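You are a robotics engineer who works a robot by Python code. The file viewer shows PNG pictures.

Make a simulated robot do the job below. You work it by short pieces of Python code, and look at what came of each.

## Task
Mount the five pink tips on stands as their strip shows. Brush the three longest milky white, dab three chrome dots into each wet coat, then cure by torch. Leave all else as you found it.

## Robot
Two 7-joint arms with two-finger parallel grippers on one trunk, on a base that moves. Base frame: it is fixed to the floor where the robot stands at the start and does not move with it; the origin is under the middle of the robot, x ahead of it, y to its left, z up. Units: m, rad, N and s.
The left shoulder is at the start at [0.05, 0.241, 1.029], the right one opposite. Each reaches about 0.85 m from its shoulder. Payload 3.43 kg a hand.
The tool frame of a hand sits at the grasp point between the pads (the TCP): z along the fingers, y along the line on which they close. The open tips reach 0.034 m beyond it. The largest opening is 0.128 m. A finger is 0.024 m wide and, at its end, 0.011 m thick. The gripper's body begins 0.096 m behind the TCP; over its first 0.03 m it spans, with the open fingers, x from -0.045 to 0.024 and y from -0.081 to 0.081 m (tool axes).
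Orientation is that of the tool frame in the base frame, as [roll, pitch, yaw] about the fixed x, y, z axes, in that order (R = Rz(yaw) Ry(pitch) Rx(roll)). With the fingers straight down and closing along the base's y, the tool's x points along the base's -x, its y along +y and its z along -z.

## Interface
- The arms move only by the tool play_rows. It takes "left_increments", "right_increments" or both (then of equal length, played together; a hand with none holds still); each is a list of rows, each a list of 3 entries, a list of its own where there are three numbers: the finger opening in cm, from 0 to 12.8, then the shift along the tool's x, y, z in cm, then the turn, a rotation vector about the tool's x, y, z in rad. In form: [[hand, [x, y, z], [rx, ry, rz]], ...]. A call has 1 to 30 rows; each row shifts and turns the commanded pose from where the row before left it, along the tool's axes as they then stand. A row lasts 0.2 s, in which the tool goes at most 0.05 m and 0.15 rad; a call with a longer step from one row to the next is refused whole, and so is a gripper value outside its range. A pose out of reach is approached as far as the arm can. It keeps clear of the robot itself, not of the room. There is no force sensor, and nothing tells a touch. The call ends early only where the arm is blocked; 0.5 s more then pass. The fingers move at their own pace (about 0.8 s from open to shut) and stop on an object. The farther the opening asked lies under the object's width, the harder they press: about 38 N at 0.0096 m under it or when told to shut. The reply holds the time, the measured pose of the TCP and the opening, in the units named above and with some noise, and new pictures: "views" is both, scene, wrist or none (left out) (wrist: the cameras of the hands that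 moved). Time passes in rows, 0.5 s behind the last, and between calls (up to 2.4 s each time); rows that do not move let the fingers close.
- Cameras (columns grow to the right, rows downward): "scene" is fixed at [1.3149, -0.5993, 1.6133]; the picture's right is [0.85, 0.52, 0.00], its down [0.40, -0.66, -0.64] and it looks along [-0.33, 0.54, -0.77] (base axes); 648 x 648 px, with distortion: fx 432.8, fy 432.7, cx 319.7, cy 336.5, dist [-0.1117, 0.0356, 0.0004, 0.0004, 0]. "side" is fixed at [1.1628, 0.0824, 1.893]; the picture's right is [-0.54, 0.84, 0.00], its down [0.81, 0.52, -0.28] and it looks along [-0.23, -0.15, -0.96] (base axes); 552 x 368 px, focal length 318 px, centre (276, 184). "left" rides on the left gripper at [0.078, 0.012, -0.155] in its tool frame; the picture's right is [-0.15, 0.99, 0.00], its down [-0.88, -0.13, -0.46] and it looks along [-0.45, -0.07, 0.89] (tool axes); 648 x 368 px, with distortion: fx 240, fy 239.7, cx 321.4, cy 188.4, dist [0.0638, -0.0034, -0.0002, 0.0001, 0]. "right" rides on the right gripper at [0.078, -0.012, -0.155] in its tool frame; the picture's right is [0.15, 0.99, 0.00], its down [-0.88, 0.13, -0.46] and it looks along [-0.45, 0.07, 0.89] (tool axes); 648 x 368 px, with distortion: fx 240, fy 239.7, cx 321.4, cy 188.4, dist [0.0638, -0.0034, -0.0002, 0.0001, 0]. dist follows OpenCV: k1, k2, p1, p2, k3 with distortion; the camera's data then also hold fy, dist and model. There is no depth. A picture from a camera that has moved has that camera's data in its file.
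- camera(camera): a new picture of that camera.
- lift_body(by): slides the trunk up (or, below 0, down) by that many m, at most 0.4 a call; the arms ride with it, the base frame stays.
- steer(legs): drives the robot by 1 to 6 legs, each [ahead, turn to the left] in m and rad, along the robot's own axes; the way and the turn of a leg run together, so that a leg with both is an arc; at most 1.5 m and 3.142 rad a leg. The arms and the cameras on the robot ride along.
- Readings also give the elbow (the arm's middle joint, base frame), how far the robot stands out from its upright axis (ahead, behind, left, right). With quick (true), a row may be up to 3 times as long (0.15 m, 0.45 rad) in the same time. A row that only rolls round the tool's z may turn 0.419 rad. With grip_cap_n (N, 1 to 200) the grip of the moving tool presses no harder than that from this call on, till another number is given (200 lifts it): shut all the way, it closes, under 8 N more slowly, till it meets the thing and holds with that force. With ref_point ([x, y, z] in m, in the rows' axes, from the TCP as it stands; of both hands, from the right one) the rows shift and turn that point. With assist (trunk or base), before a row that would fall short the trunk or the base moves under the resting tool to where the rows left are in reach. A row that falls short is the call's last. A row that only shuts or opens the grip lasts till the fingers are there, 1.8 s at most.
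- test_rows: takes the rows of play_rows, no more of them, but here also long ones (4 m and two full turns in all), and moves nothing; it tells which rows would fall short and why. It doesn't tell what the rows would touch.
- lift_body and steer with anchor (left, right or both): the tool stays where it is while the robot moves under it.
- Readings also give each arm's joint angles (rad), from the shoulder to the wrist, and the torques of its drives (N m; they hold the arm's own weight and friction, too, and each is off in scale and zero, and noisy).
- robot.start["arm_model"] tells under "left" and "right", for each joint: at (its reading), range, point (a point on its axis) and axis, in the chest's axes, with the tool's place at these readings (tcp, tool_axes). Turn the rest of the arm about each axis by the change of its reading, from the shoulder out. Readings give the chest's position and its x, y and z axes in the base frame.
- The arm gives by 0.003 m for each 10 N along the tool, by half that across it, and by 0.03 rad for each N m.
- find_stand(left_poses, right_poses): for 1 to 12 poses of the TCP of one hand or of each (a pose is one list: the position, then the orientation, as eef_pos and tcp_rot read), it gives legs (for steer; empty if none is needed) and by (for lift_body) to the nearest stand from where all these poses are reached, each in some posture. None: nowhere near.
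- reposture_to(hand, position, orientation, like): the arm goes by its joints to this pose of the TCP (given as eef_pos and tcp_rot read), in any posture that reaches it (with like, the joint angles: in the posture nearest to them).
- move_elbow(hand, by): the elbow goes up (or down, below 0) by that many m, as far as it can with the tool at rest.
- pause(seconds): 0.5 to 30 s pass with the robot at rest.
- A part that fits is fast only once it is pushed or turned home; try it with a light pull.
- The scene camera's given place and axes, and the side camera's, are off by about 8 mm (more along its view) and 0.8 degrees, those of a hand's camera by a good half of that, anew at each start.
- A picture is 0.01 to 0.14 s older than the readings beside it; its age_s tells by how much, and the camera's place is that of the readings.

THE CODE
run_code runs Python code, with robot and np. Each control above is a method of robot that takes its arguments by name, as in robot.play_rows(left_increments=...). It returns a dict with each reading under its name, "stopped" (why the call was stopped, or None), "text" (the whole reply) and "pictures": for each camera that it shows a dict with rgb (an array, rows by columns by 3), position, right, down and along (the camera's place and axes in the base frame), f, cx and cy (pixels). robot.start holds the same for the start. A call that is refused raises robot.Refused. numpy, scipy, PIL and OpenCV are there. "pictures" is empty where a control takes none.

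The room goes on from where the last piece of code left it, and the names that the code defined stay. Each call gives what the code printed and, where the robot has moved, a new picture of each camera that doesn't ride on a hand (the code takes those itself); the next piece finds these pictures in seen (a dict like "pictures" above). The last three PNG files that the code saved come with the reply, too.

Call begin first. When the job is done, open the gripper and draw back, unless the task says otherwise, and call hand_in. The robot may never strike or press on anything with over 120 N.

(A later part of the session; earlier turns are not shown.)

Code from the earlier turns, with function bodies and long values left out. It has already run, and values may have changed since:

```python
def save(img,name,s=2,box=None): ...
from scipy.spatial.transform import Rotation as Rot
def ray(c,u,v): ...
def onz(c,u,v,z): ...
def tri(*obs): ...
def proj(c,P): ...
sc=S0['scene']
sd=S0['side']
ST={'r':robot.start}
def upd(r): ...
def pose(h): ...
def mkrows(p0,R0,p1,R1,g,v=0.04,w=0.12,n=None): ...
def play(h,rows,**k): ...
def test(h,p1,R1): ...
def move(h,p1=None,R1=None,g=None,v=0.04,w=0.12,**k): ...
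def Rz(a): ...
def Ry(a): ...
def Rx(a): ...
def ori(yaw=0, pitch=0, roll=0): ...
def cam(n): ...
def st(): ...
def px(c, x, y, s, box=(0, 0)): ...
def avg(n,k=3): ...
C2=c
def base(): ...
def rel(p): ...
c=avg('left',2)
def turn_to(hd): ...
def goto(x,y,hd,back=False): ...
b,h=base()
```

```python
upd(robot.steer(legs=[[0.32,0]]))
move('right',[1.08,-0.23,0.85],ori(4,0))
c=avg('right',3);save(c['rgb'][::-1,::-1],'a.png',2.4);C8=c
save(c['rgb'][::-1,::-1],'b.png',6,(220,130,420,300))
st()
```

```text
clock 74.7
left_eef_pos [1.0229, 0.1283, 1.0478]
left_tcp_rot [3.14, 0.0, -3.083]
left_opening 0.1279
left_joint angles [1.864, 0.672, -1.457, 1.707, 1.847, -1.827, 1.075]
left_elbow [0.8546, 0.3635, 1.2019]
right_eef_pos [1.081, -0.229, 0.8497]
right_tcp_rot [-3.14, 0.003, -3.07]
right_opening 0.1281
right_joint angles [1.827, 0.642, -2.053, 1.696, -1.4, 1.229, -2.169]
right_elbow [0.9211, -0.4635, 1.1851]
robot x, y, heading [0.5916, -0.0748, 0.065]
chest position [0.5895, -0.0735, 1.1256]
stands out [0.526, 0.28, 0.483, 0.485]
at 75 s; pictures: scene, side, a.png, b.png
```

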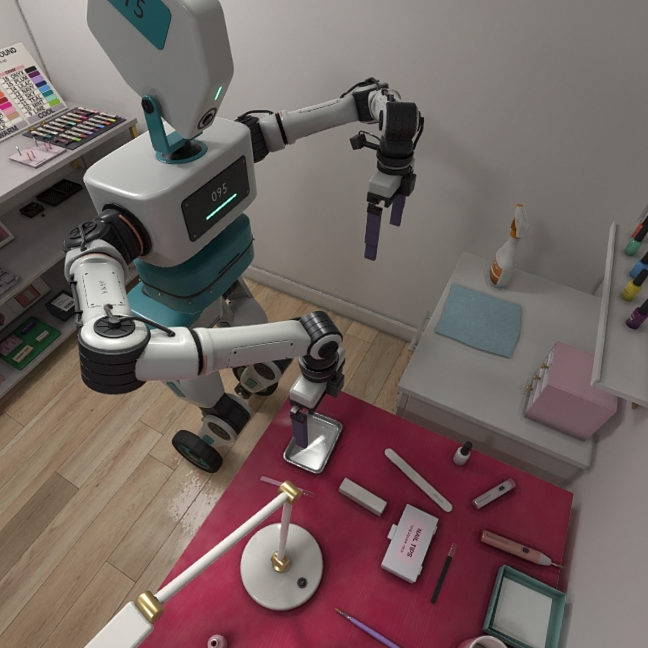

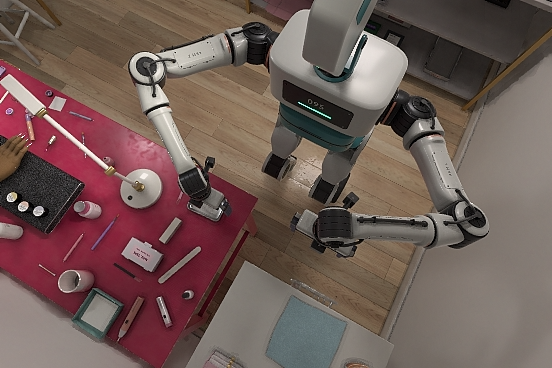

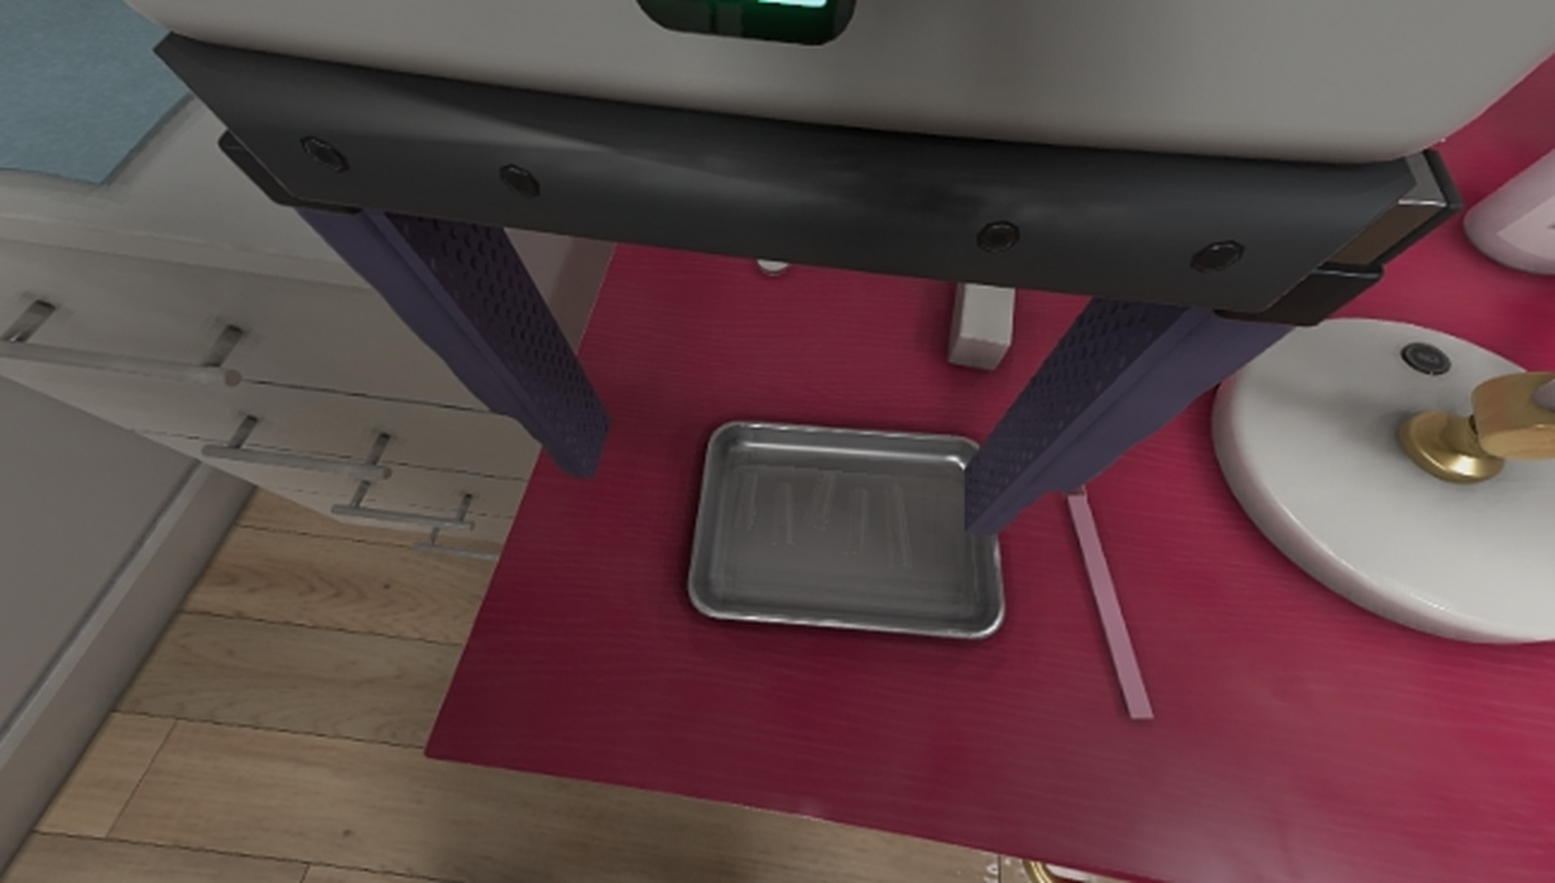

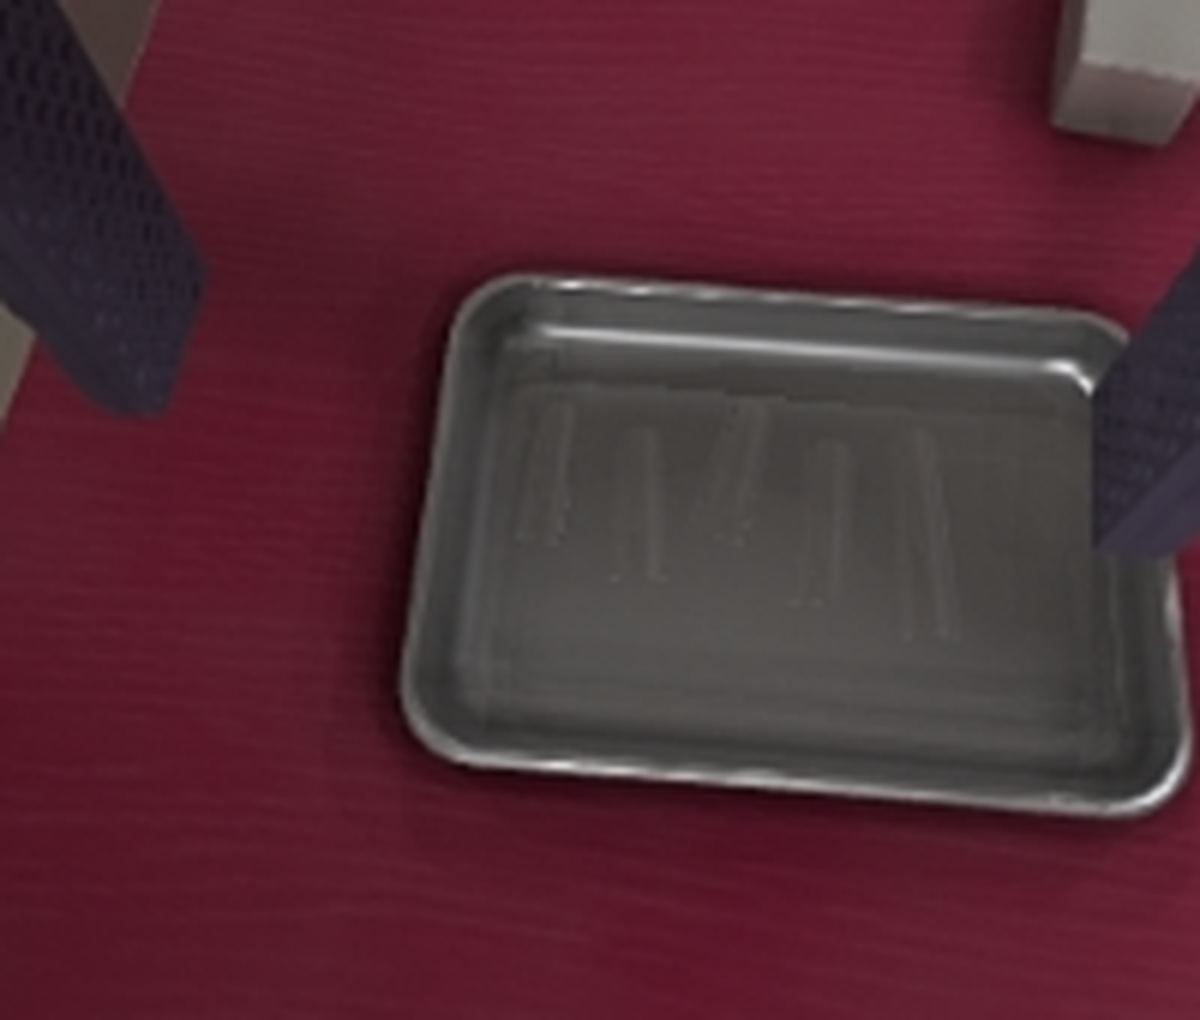

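```python
move('right',[1.1,-0.22,0.93],ori(4,10))
move('right',[1.28,-0.21,0.88],ori(4,25))
c=avg('right',3);save(c['rgb'][::-1,::-1],'a.png',2.4);C9=c
move('left',[1.2,0.15,1.0],ori(4,30))
c=avg('left',3);save(c['rgb'][::-1,::-1],'b.png',2.4);C10=c
st()
```

```text
clock 78.6
left_eef_pos [1.1988, 0.1513, 1.0007]
left_tcp_rot [3.142, 0.518, -3.078]
left_opening 0.1279
left_joint angles [1.724, 0.625, -1.543, 1.534, 1.279, -1.375, 0.93]
left_elbow [0.8721, 0.352, 1.1646]
right_eef_pos [1.2785, -0.2076, 0.8772]
right_tcp_rot [-3.141, 0.431, -3.07]
right_opening 0.1281
right_joint angles [1.733, 0.403, -2.0, 1.145, -1.592, 0.986, -2.34]
right_elbow [0.9521, -0.3977, 1.1645]
robot x, y, heading [0.5916, -0.0748, 0.065]
chest position [0.5887, -0.0739, 1.1253]
stands out [0.703, 0.28, 0.469, 0.419]
at 79 s; pictures: scene, side, a.png, b.png
```

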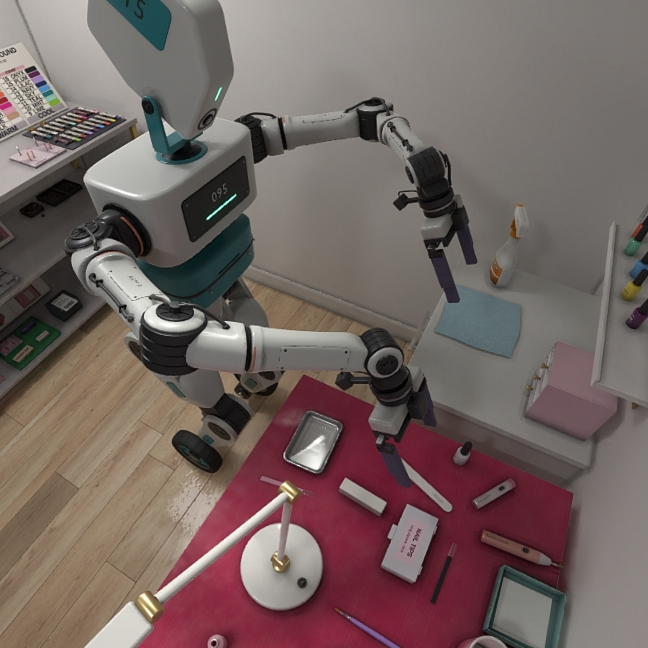

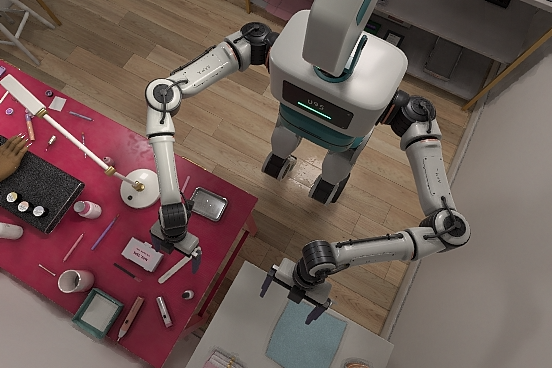

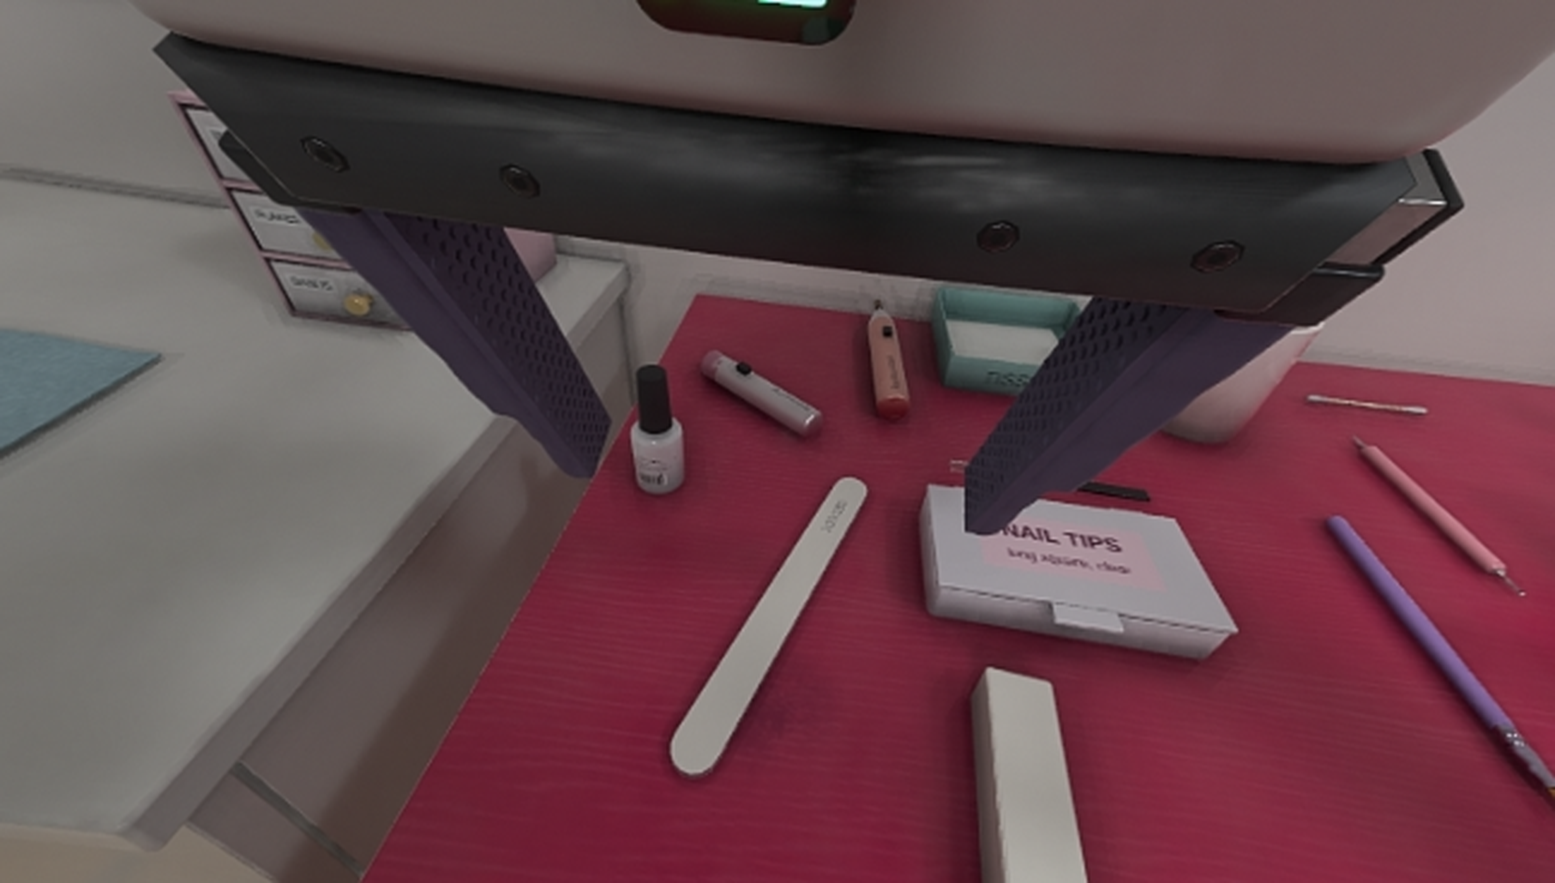

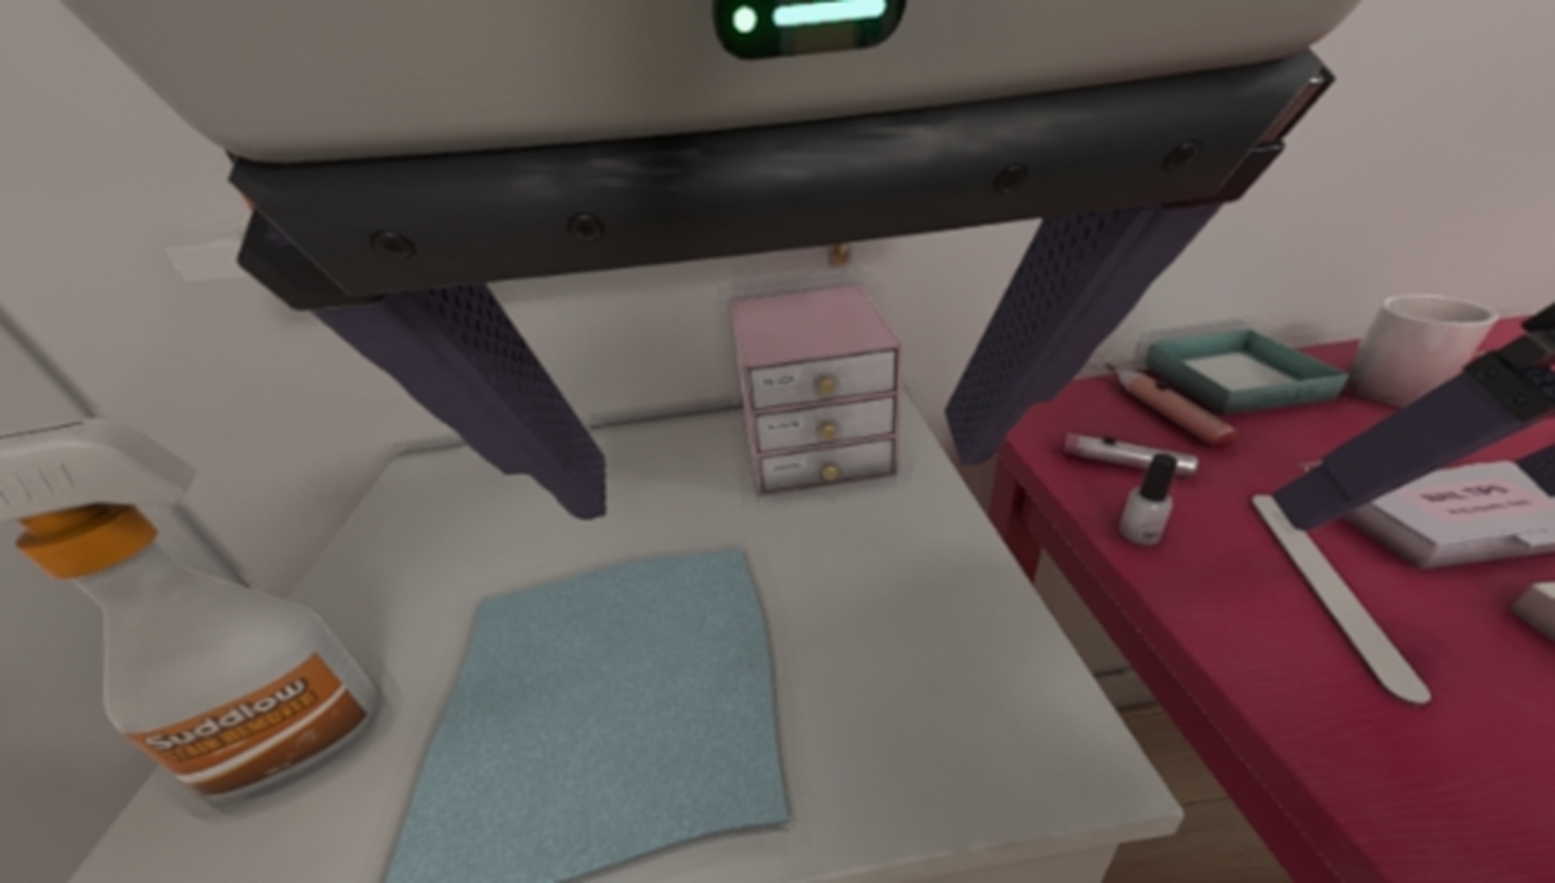

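```python
move('right',[1.12,-0.18,1.1],ori(4,30))
move('right',[1.15,-0.12,1.28],ori(4,65))
c=avg('right',2);save(c['rgb'][::-1,::-1],'a.png',2.4);C11=c
move('right',[1.1,-0.22,1.3],ori(-45,50))
c=avg('right',2);save(c['rgb'][::-1,::-1],'b.png',2.4);C12=c
st()
```

```text
clock 84.2
left_eef_pos [1.1986, 0.1512, 1.0009]
left_tcp_rot [3.141, 0.521, -3.076]
left_opening 0.1279
left_joint angles [1.723, 0.627, -1.545, 1.538, 1.276, -1.372, 0.935]
left_elbow [0.8688, 0.3522, 1.1647]
right_eef_pos [1.0987, -0.2215, 1.2989]
right_tcp_rot [3.133, 0.872, 2.355]
right_opening 0.1281
right_joint angles [2.608, 0.213, -1.963, 1.349, -1.464, 1.89, -1.508]
right_elbow [0.8229, -0.346, 1.3863]
robot x, y, heading [0.5916, -0.0748, 0.065]
chest position [0.5903, -0.0727, 1.1261]
stands out [0.651, 0.28, 0.47, 0.359]
at 84 s; pictures: scene, side, a.png, b.png
```

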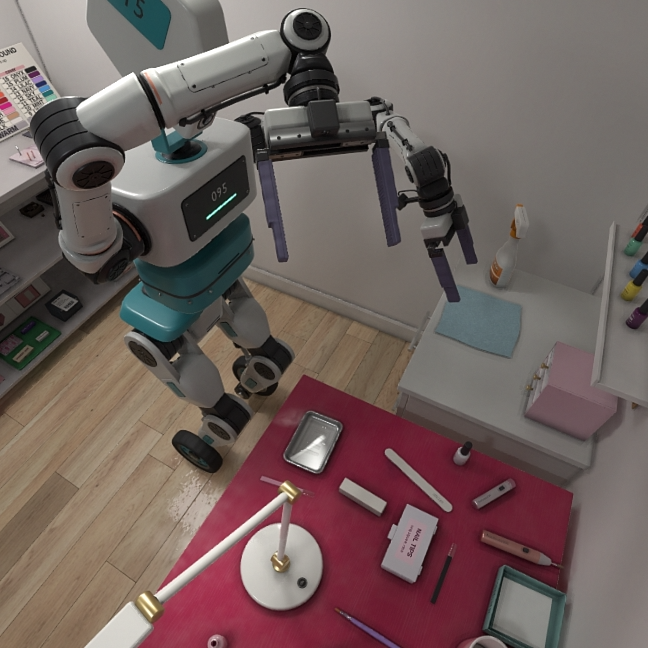

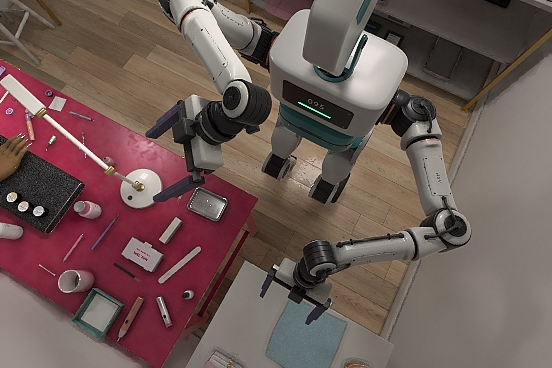

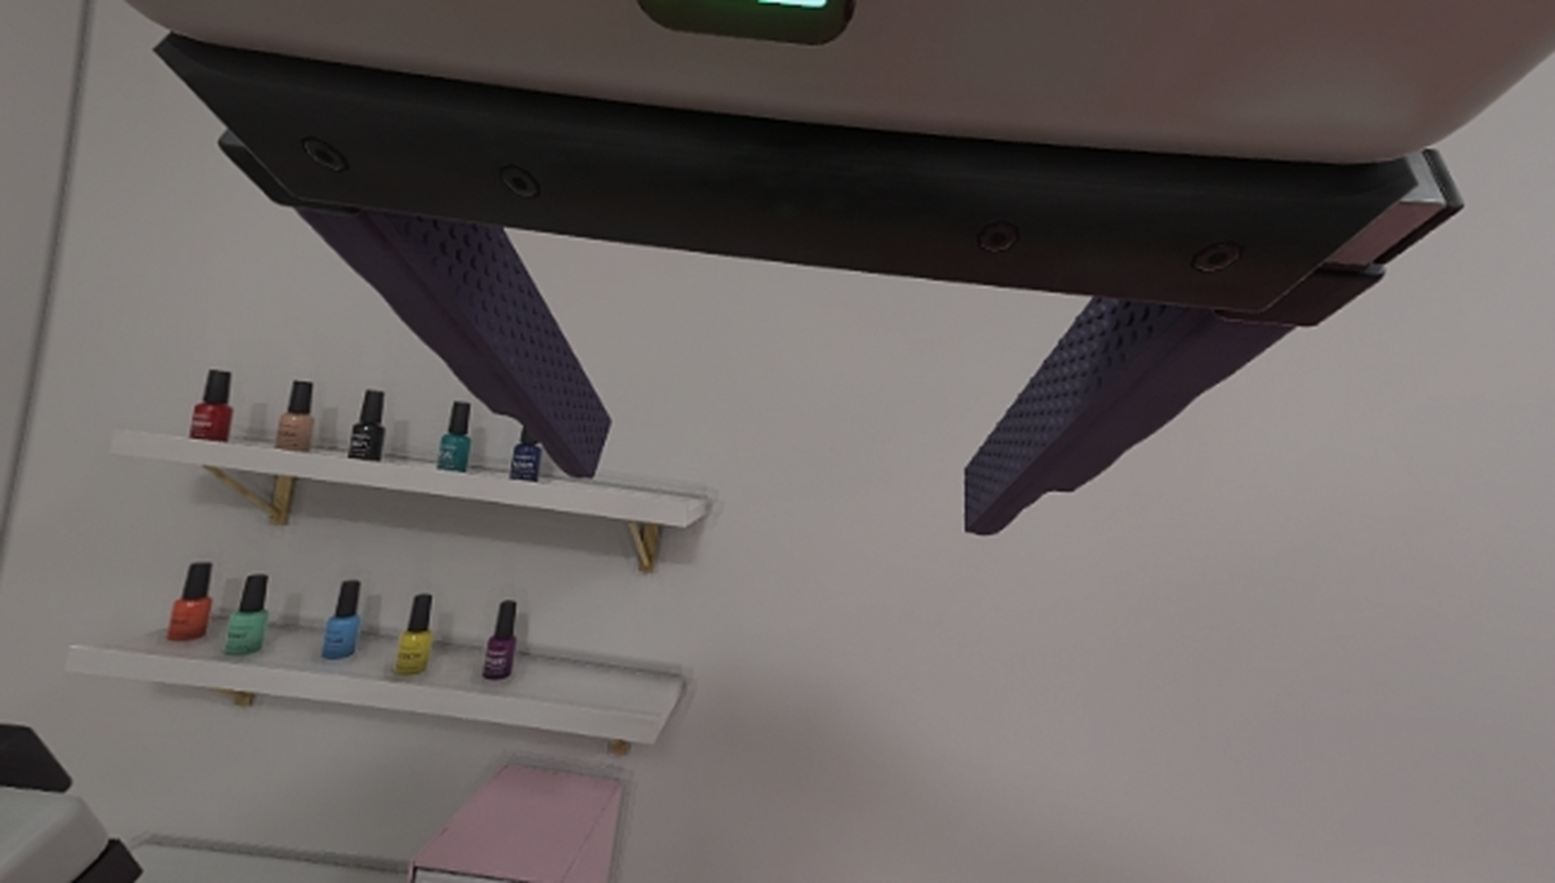

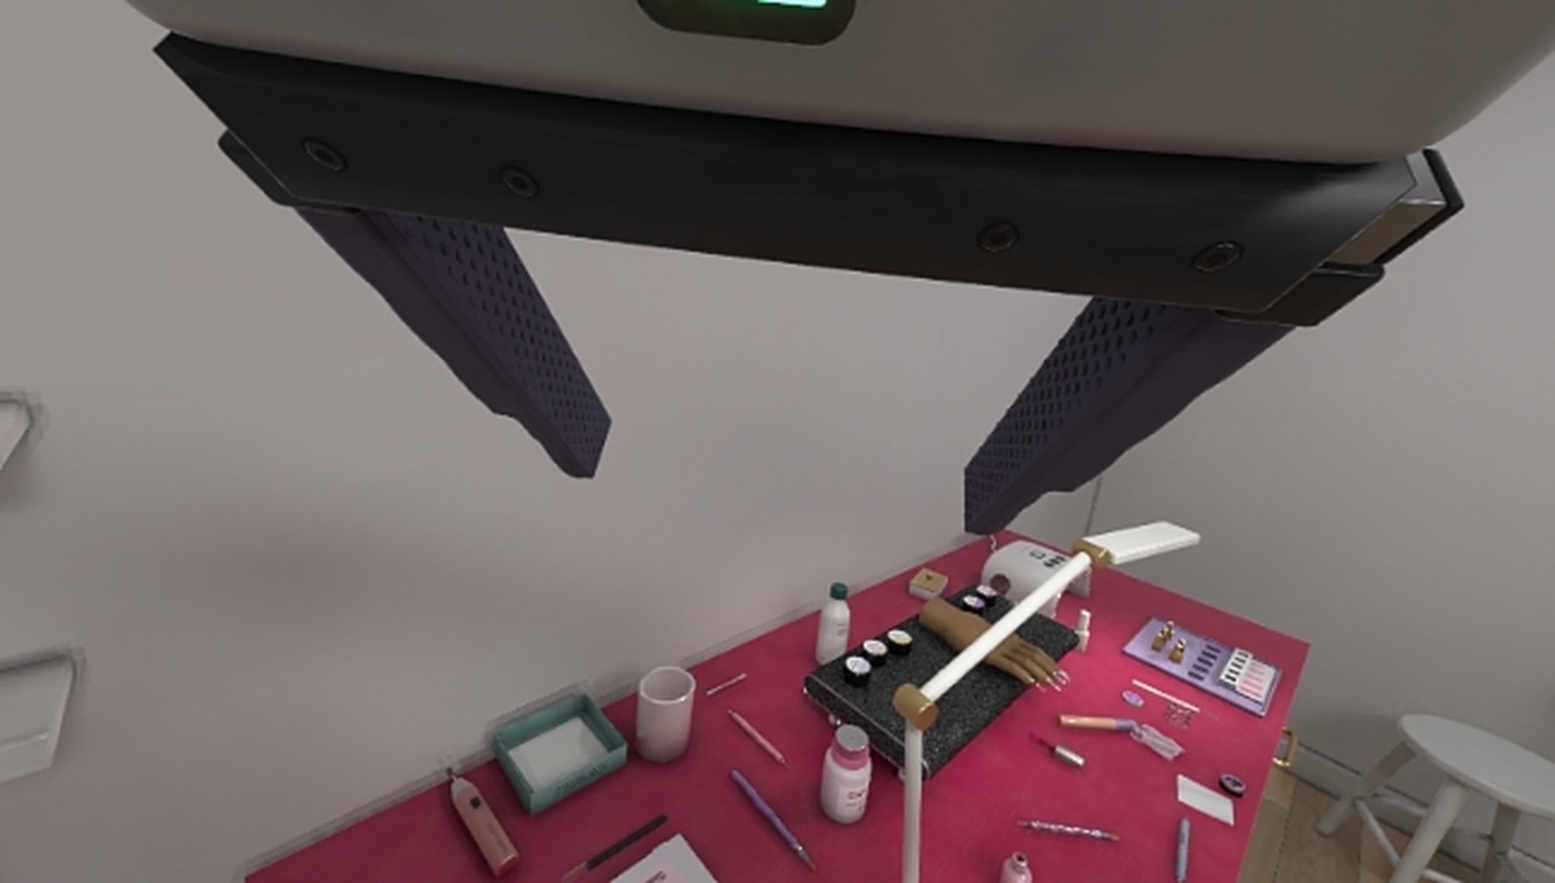

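```python
print(tri((sc,494,492),(sd,163,312)),tri((sc,466,446),(sd,186,295)))
move('right',[1.12,-0.18,1.1],ori(4,30))
move('left',[1.05,0.15,1.05],ori(4,0))
move('right',[1.25,-0.2,0.95],ori(4,20))
print(test('right',[1.385,-0.21,0.835],ori(4,25))['text'])
```

```text
(array([ 1.4627, -0.167 ,  0.7674]), [0.0021, 0.0021]) (array([ 1.3728, -0.1268,  0.8119]), [0.0003, 0.0003])
right hand would fall short: row 4, 5 (row 4: joint 7 at its end (1 is at the shoulder); short by 0.008 m and 0.0 rad; no clear posture reaches the last pose from here; it does with the base 0.1 m ahead and 0.0 to the left; it does with the tool turned by [0.035, -0.524, 0.0] rad about the base axes; with assist the robot looks for a place from which the rows are in reach)
at 89 s; pictures: scene, side
```

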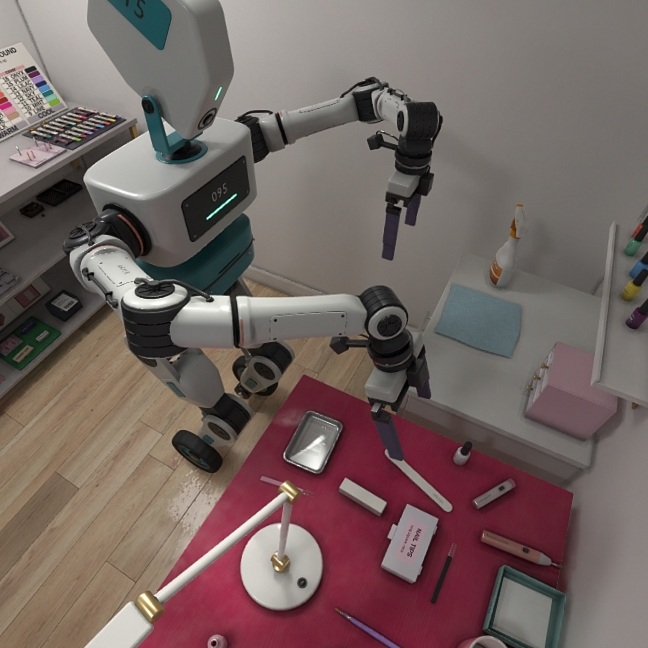

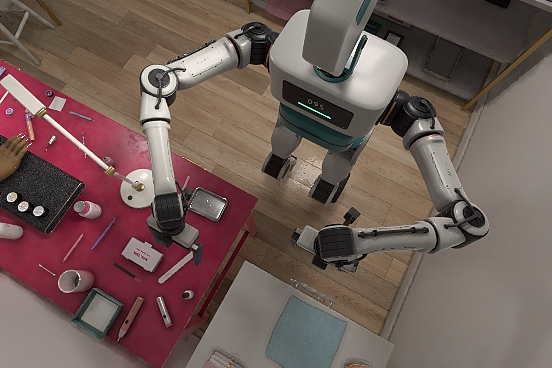

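```python
move('right',[1.2,-0.2,0.95],ori(4,20))
upd(robot.steer(legs=[[0.09,0]]))
print(test('right',[1.42,-0.22,0.84],ori(4,40))['text'])
move('right',[1.42,-0.22,0.84],ori(4,40))
c=avg('right',4);save(c['rgb'][::-1,::-1],'a.png',2.4);C13=c
save(c['rgb'][::-1,::-1],'b.png',6,(130,150,390,320))
st()
```

```text
every row is in reach
clock 92.9
left_eef_pos [1.1411, 0.1552, 1.0485]
left_tcp_rot [3.14, 0.003, -3.065]
left_opening 0.1279
left_joint angles [1.874, 0.663, -1.497, 1.583, 1.817, -1.822, 0.967]
left_elbow [0.9424, 0.3665, 1.2058]
right_eef_pos [1.4204, -0.2206, 0.8399]
right_tcp_rot [-3.141, 0.695, -3.068]
right_opening 0.1281
right_joint angles [1.616, 0.419, -2.053, 1.098, -1.93, 0.684, -2.142]
right_elbow [1.044, -0.394, 1.1297]
robot x, y, heading [0.6743, -0.067, 0.069]
chest position [0.6769, -0.0668, 1.1263]
stands out [0.762, 0.28, 0.48, 0.424]
at 93 s; pictures: scene, side, a.png, b.png
```

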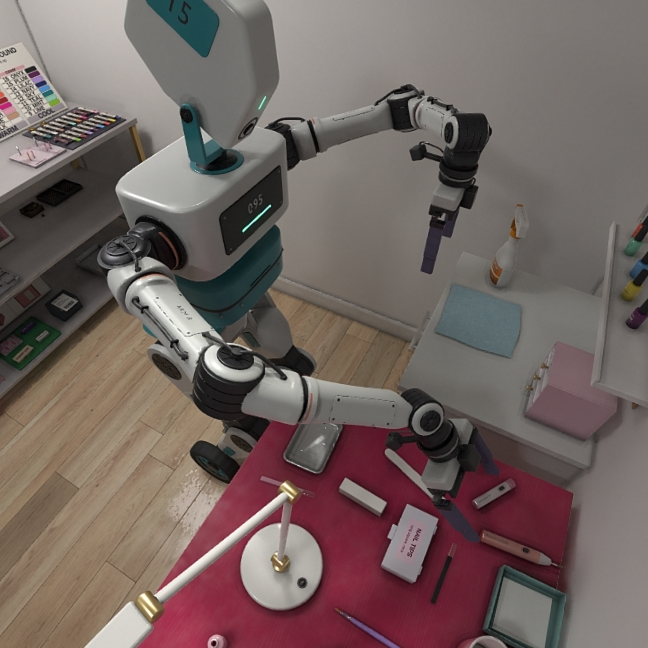

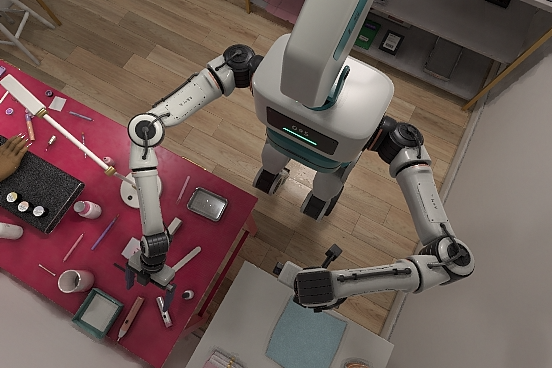

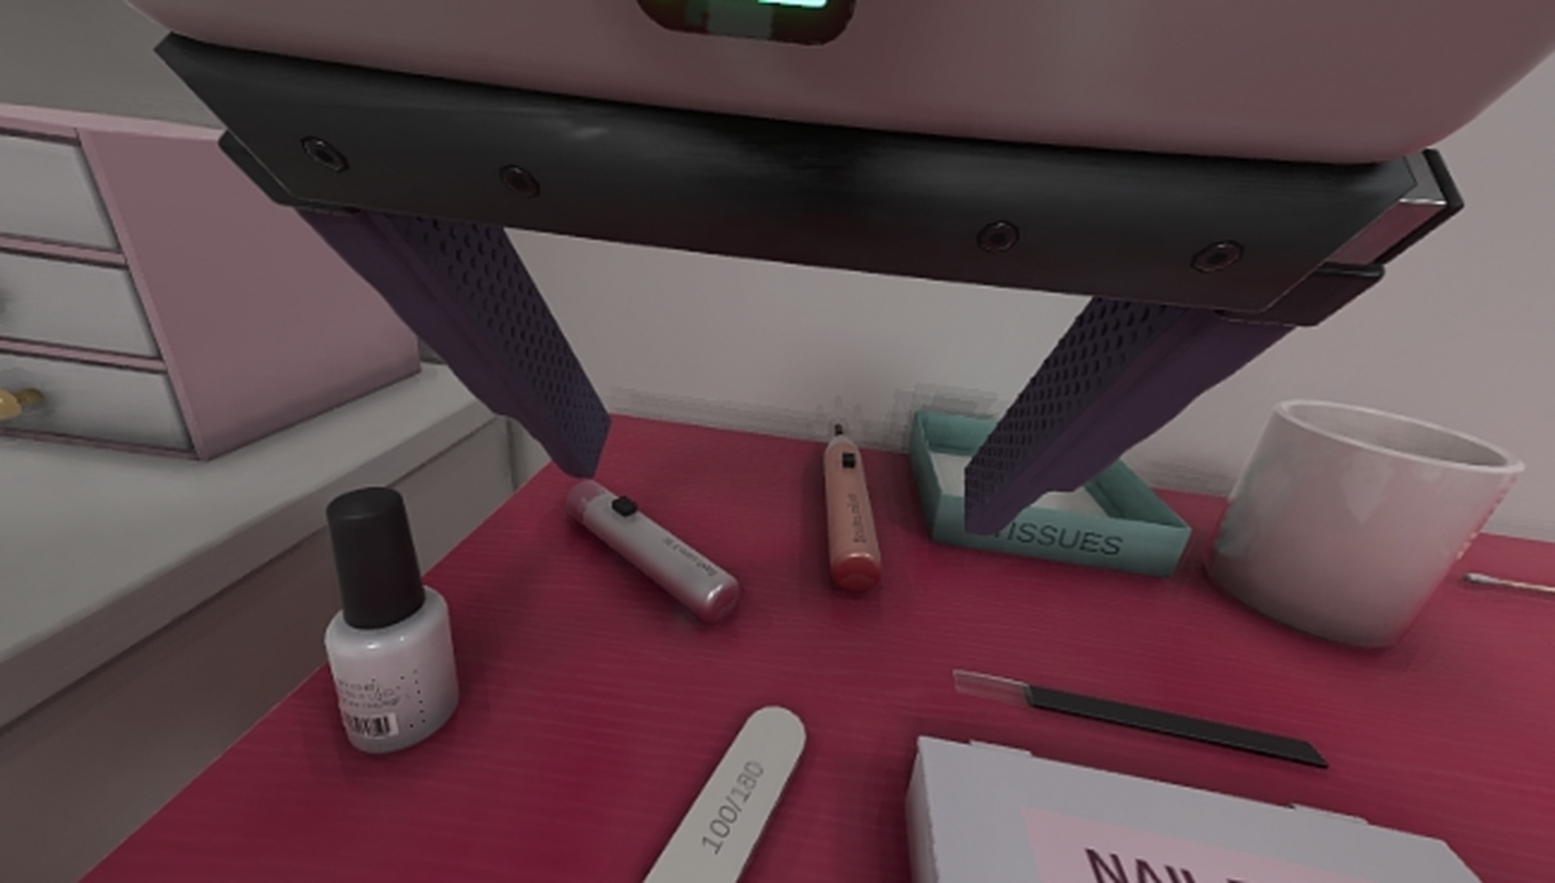

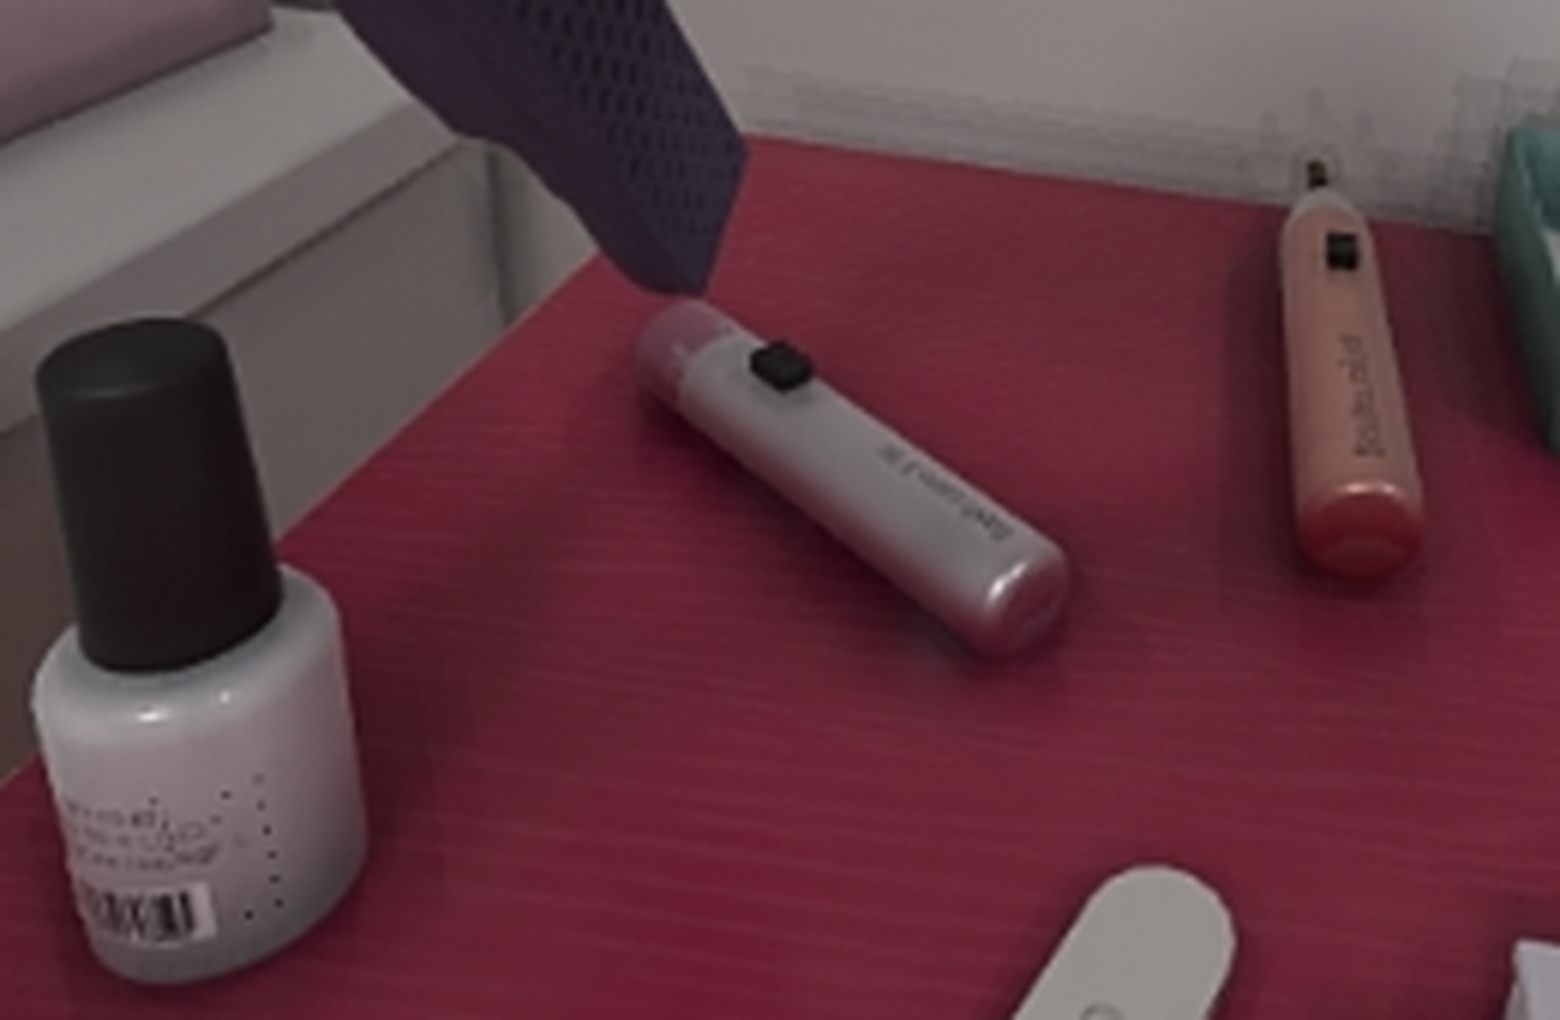

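```python
move('right',[1.3,-0.21,0.95],ori(4,20))
b,h=base()
move('right',rel([0.44,-0.16,1.08]),ori(h,0))
upd(robot.steer(legs=[[-0.36,0]]))
goto(0.36,-1.22,4)
upd(robot.steer(legs=[[0.3,0]]))
st()
```

```text
(array([ 0.3427, -1.2322,  0.    ]), np.float64(2.635605857601787))
clock 115.4
left_eef_pos [1.1042, -1.0098, 1.0472]
left_tcp_rot [3.141, 0.003, -3.09]
left_opening 0.1279
left_joint angles [1.873, 0.663, -1.496, 1.585, 1.817, -1.824, 0.969]
left_elbow [0.9131, -0.7903, 1.2057]
right_eef_pos [1.0822, -1.3609, 1.0807]
right_tcp_rot [-3.139, -0.001, -3.095]
right_opening 0.1281
right_joint angles [2.204, 0.607, -1.812, 1.663, -1.051, 1.667, -2.128]
right_elbow [0.9215, -1.6131, 1.2776]
robot x, y, heading [0.6352, -1.2222, 0.043]
chest position [0.6368, -1.2195, 1.1265]
stands out [0.524, 0.28, 0.481, 0.47]
at 115 s; pictures: scene, side
```

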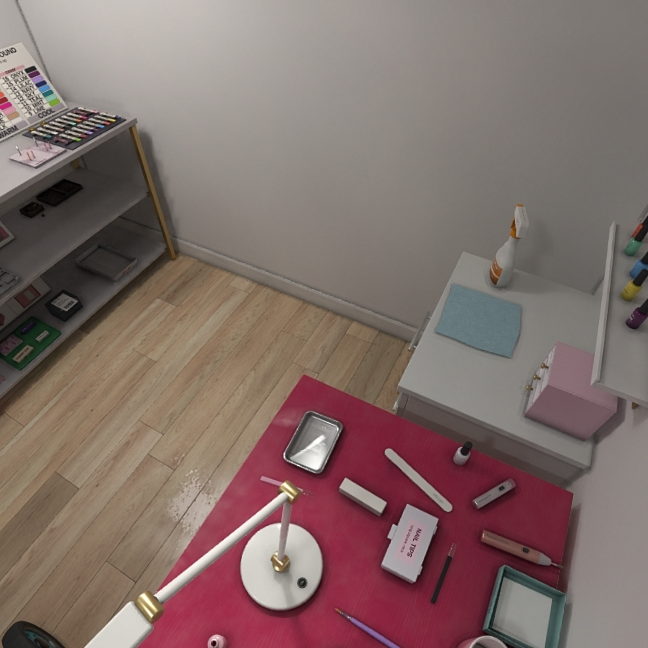

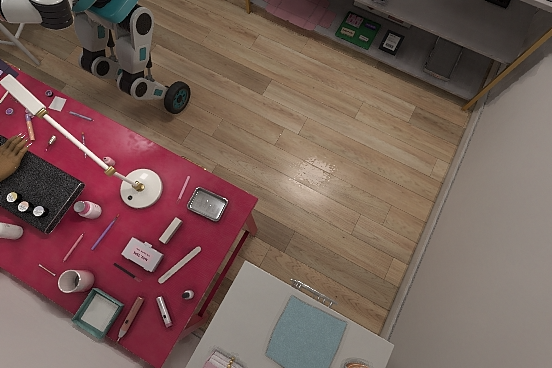

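```python
AM=robot.start['arm_model']
def chest():
    r=ST['r'];return np.array(r['chest position']),np.array(r['chest axes']).T
def fkc(h,q,full=False):
    m=AM[h];R=np.eye(3);t=np.zeros(3);pts=[];axs=[]
    for i in range(7):
        a=np.array(m['axis'][i]);a=a/np.linalg.norm(a);p=np.array(m['point'][i])
        pts.append(R@p+t);axs.append(R@a)
        Ri=Rot.from_rotvec(a*(q[i]-m['at'][i])).as_matrix()
        t=R@(p-Ri@p)+t;R=R@Ri
    P=R@np.array(m['tcp'])+t;Rt=R@np.array(m['tool_axes']).T
    return (P,Rt,np.array(pts),np.array(axs)) if full else (P,Rt)
def fk(h,q,ch=None):
    c,Rc=ch or chest();P,R,pts,axs=fkc(h,q,True);return c+Rc@P,Rc@R,pts@Rc.T+c,axs@Rc.T
def ik(h,P,R,q0=None,ch=None,it=150):
    q=np.array(ST['r'][h+'_joint angles'] if q0 is None else q0,float);lo,hi=np.array(AM[h]['range']).T
    for k in range(it):
        p,r,pts,axs=fk(h,q,ch)
        e=np.r_[np.array(P)-p,0.3*Rot.from_matrix(R@r.T).as_rotvec()]
        if np.linalg.norm(e)<2e-5:break
        J=np.r_[np.cross(axs,p-pts).T,0.3*axs.T]
        act=np.ones(7)
        for _ in range(3):
            Ja=J*act;dq=Ja.T@np.linalg.solve(Ja@Ja.T+1e-4*np.eye(6),e)
            bad=((q<=lo+0.031)&(dq<0))|((q>=hi-0.031)&(dq>0))
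            if not bad.any():break
            act[bad]=0
        dq*=min(1,0.3/np.abs(dq).max())
        q=np.clip(q+dq,lo+0.03,hi-0.03)
    return q,np.linalg.norm(e),pts
for h in ['left','right']:
    p,r,pts,_=fk(h,ST['r'][h+'_joint angles']);print(p-pose(h)[0],Rot.from_matrix(r@pose(h)[1].T).as_rotvec(),pts[3])
for n,p in dict(lid=(461,615),pen0=(305,470),pen1=(322,605),glit=(380,712),jar=(68,835),bot=(667,520),blk=(686,425)).items(): print(n,onz(C2,*px(C2,*p,2.4),0.76))
move('left',[0.93,-0.88,1.05],ori(4,0))
move('right',[1.15,-1.2,0.95],ori(15,10))
move('right',[1.22,-1.14,0.82],ori(15,25))
c=avg('right',4);save(c['rgb'][::-1,::-1],'a.png',2.4);C14=c
st()
```

```text
[0.     0.001  0.0008] [ 0.0005  0.0014 -0.0015] [ 0.9131 -0.7908  1.2042]
[-0.0007  0.0011 -0.0001] [-0.0038  0.0008 -0.0006] [ 0.921  -1.6096  1.2797]
lid [ 1.2104 -1.1443  0.76  ]
pen0 [ 1.2528 -0.9684  0.76  ]
pen1 [ 1.1845 -1.0663  0.76  ]
glit [ 1.1529 -1.1459  0.76  ]
jar [ 1.0664 -1.0645  0.76  ]
bot [ 1.3196 -1.2219  0.76  ]
blk [ 1.4048 -1.189   0.76  ]
clock 120.1
left_eef_pos [0.9306, -0.8773, 1.0504]
left_tcp_rot [-3.14, 0.0, -3.071]
left_opening 0.1279
left_joint angles [1.923, 1.339, -1.344, 2.183, 1.99, -1.976, 0.967]
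left_elbow [0.7491, -0.6806, 1.156]
right_eef_pos [1.2184, -1.1375, 0.8171]
right_tcp_rot [3.137, 0.429, -2.88]
right_opening 0.1281
right_joint angles [1.674, -0.04, -2.059, 1.201, -1.702, 0.932, -1.993]
right_elbow [1.0041, -1.4125, 1.1481]
robot x, y, heading [0.6373, -1.2191, 0.041]
chest position [0.6374, -1.2197, 1.1255]
stands out [0.625, 0.28, 0.603, 0.298]
at 120 s; pictures: scene, side, a.png
```

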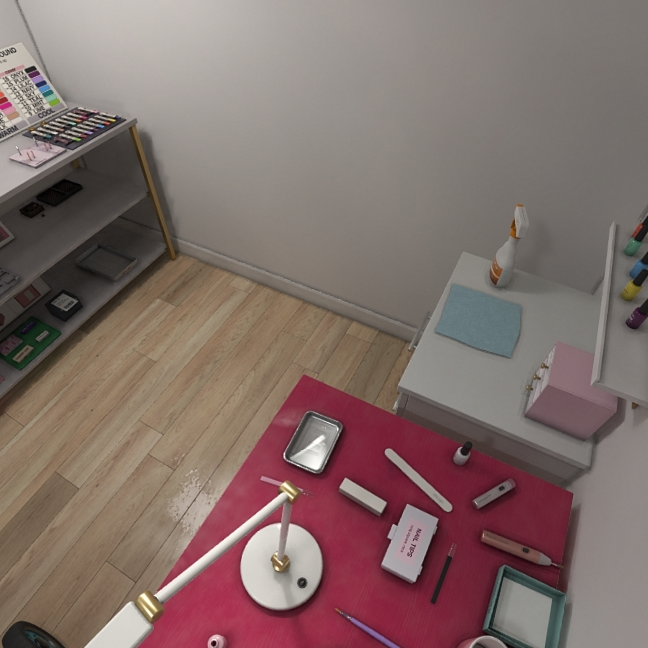

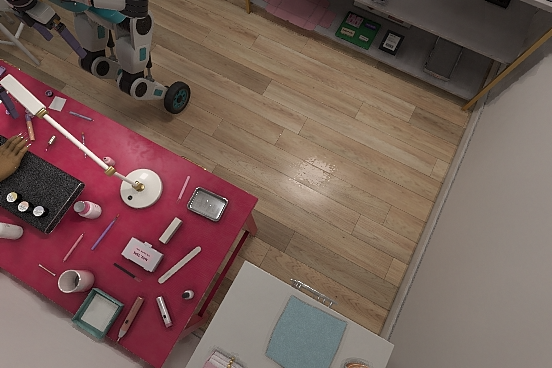

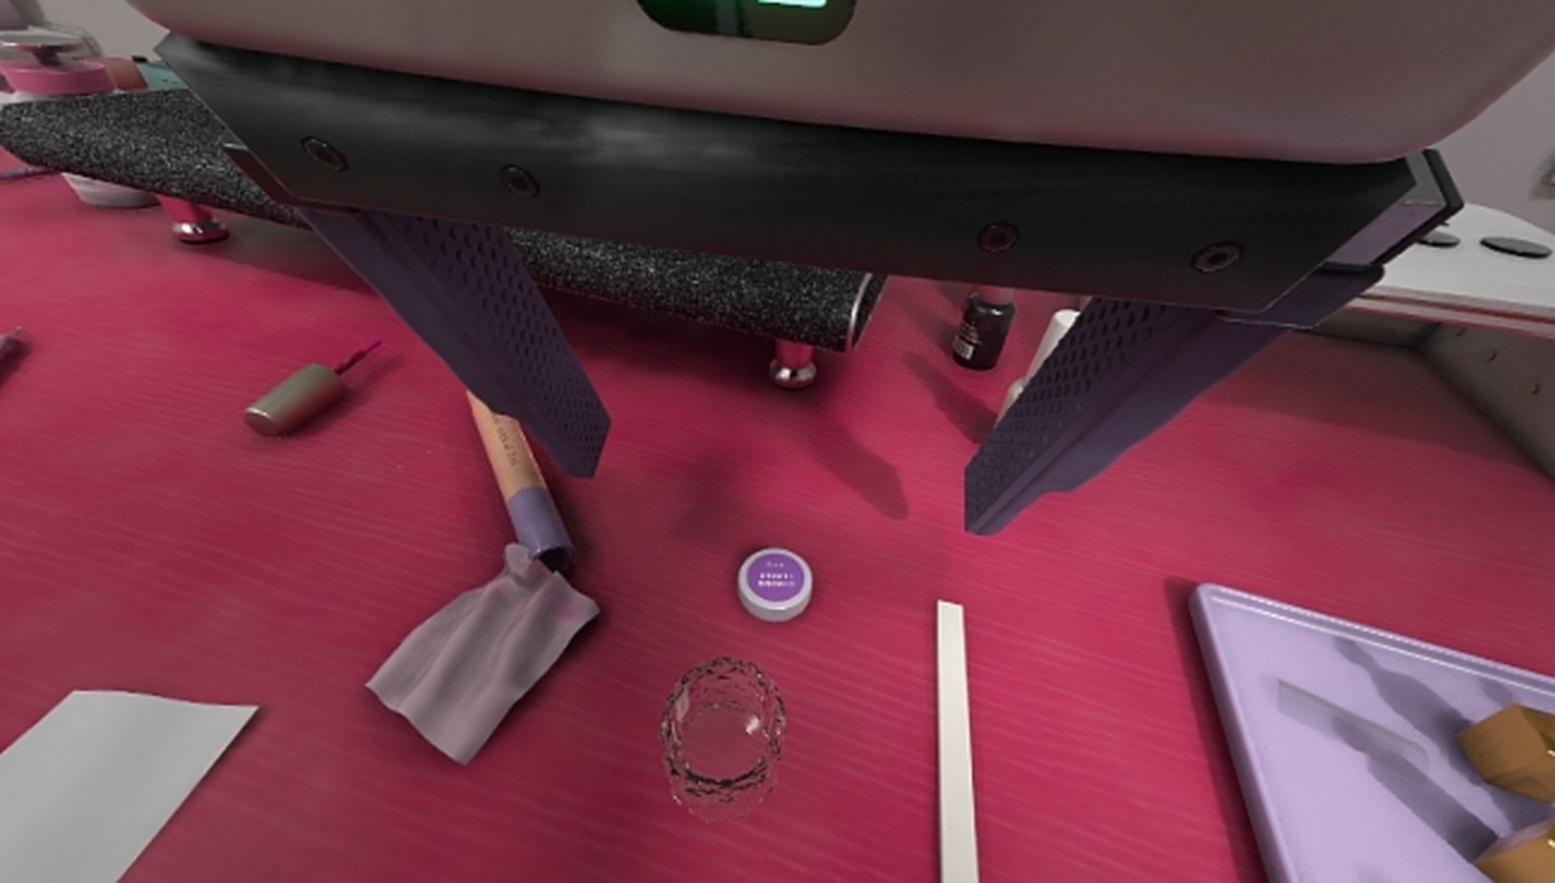

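```python
im=c['rgb'][::-1,::-1]
save(im,'a.png',20,(300,222,346,265))
save(np.ascontiguousarray(np.rot90(im[150:250,180:250],-1)),'b.png',12)
```

```text
at 120 s; pictures: a.png, b.png
```

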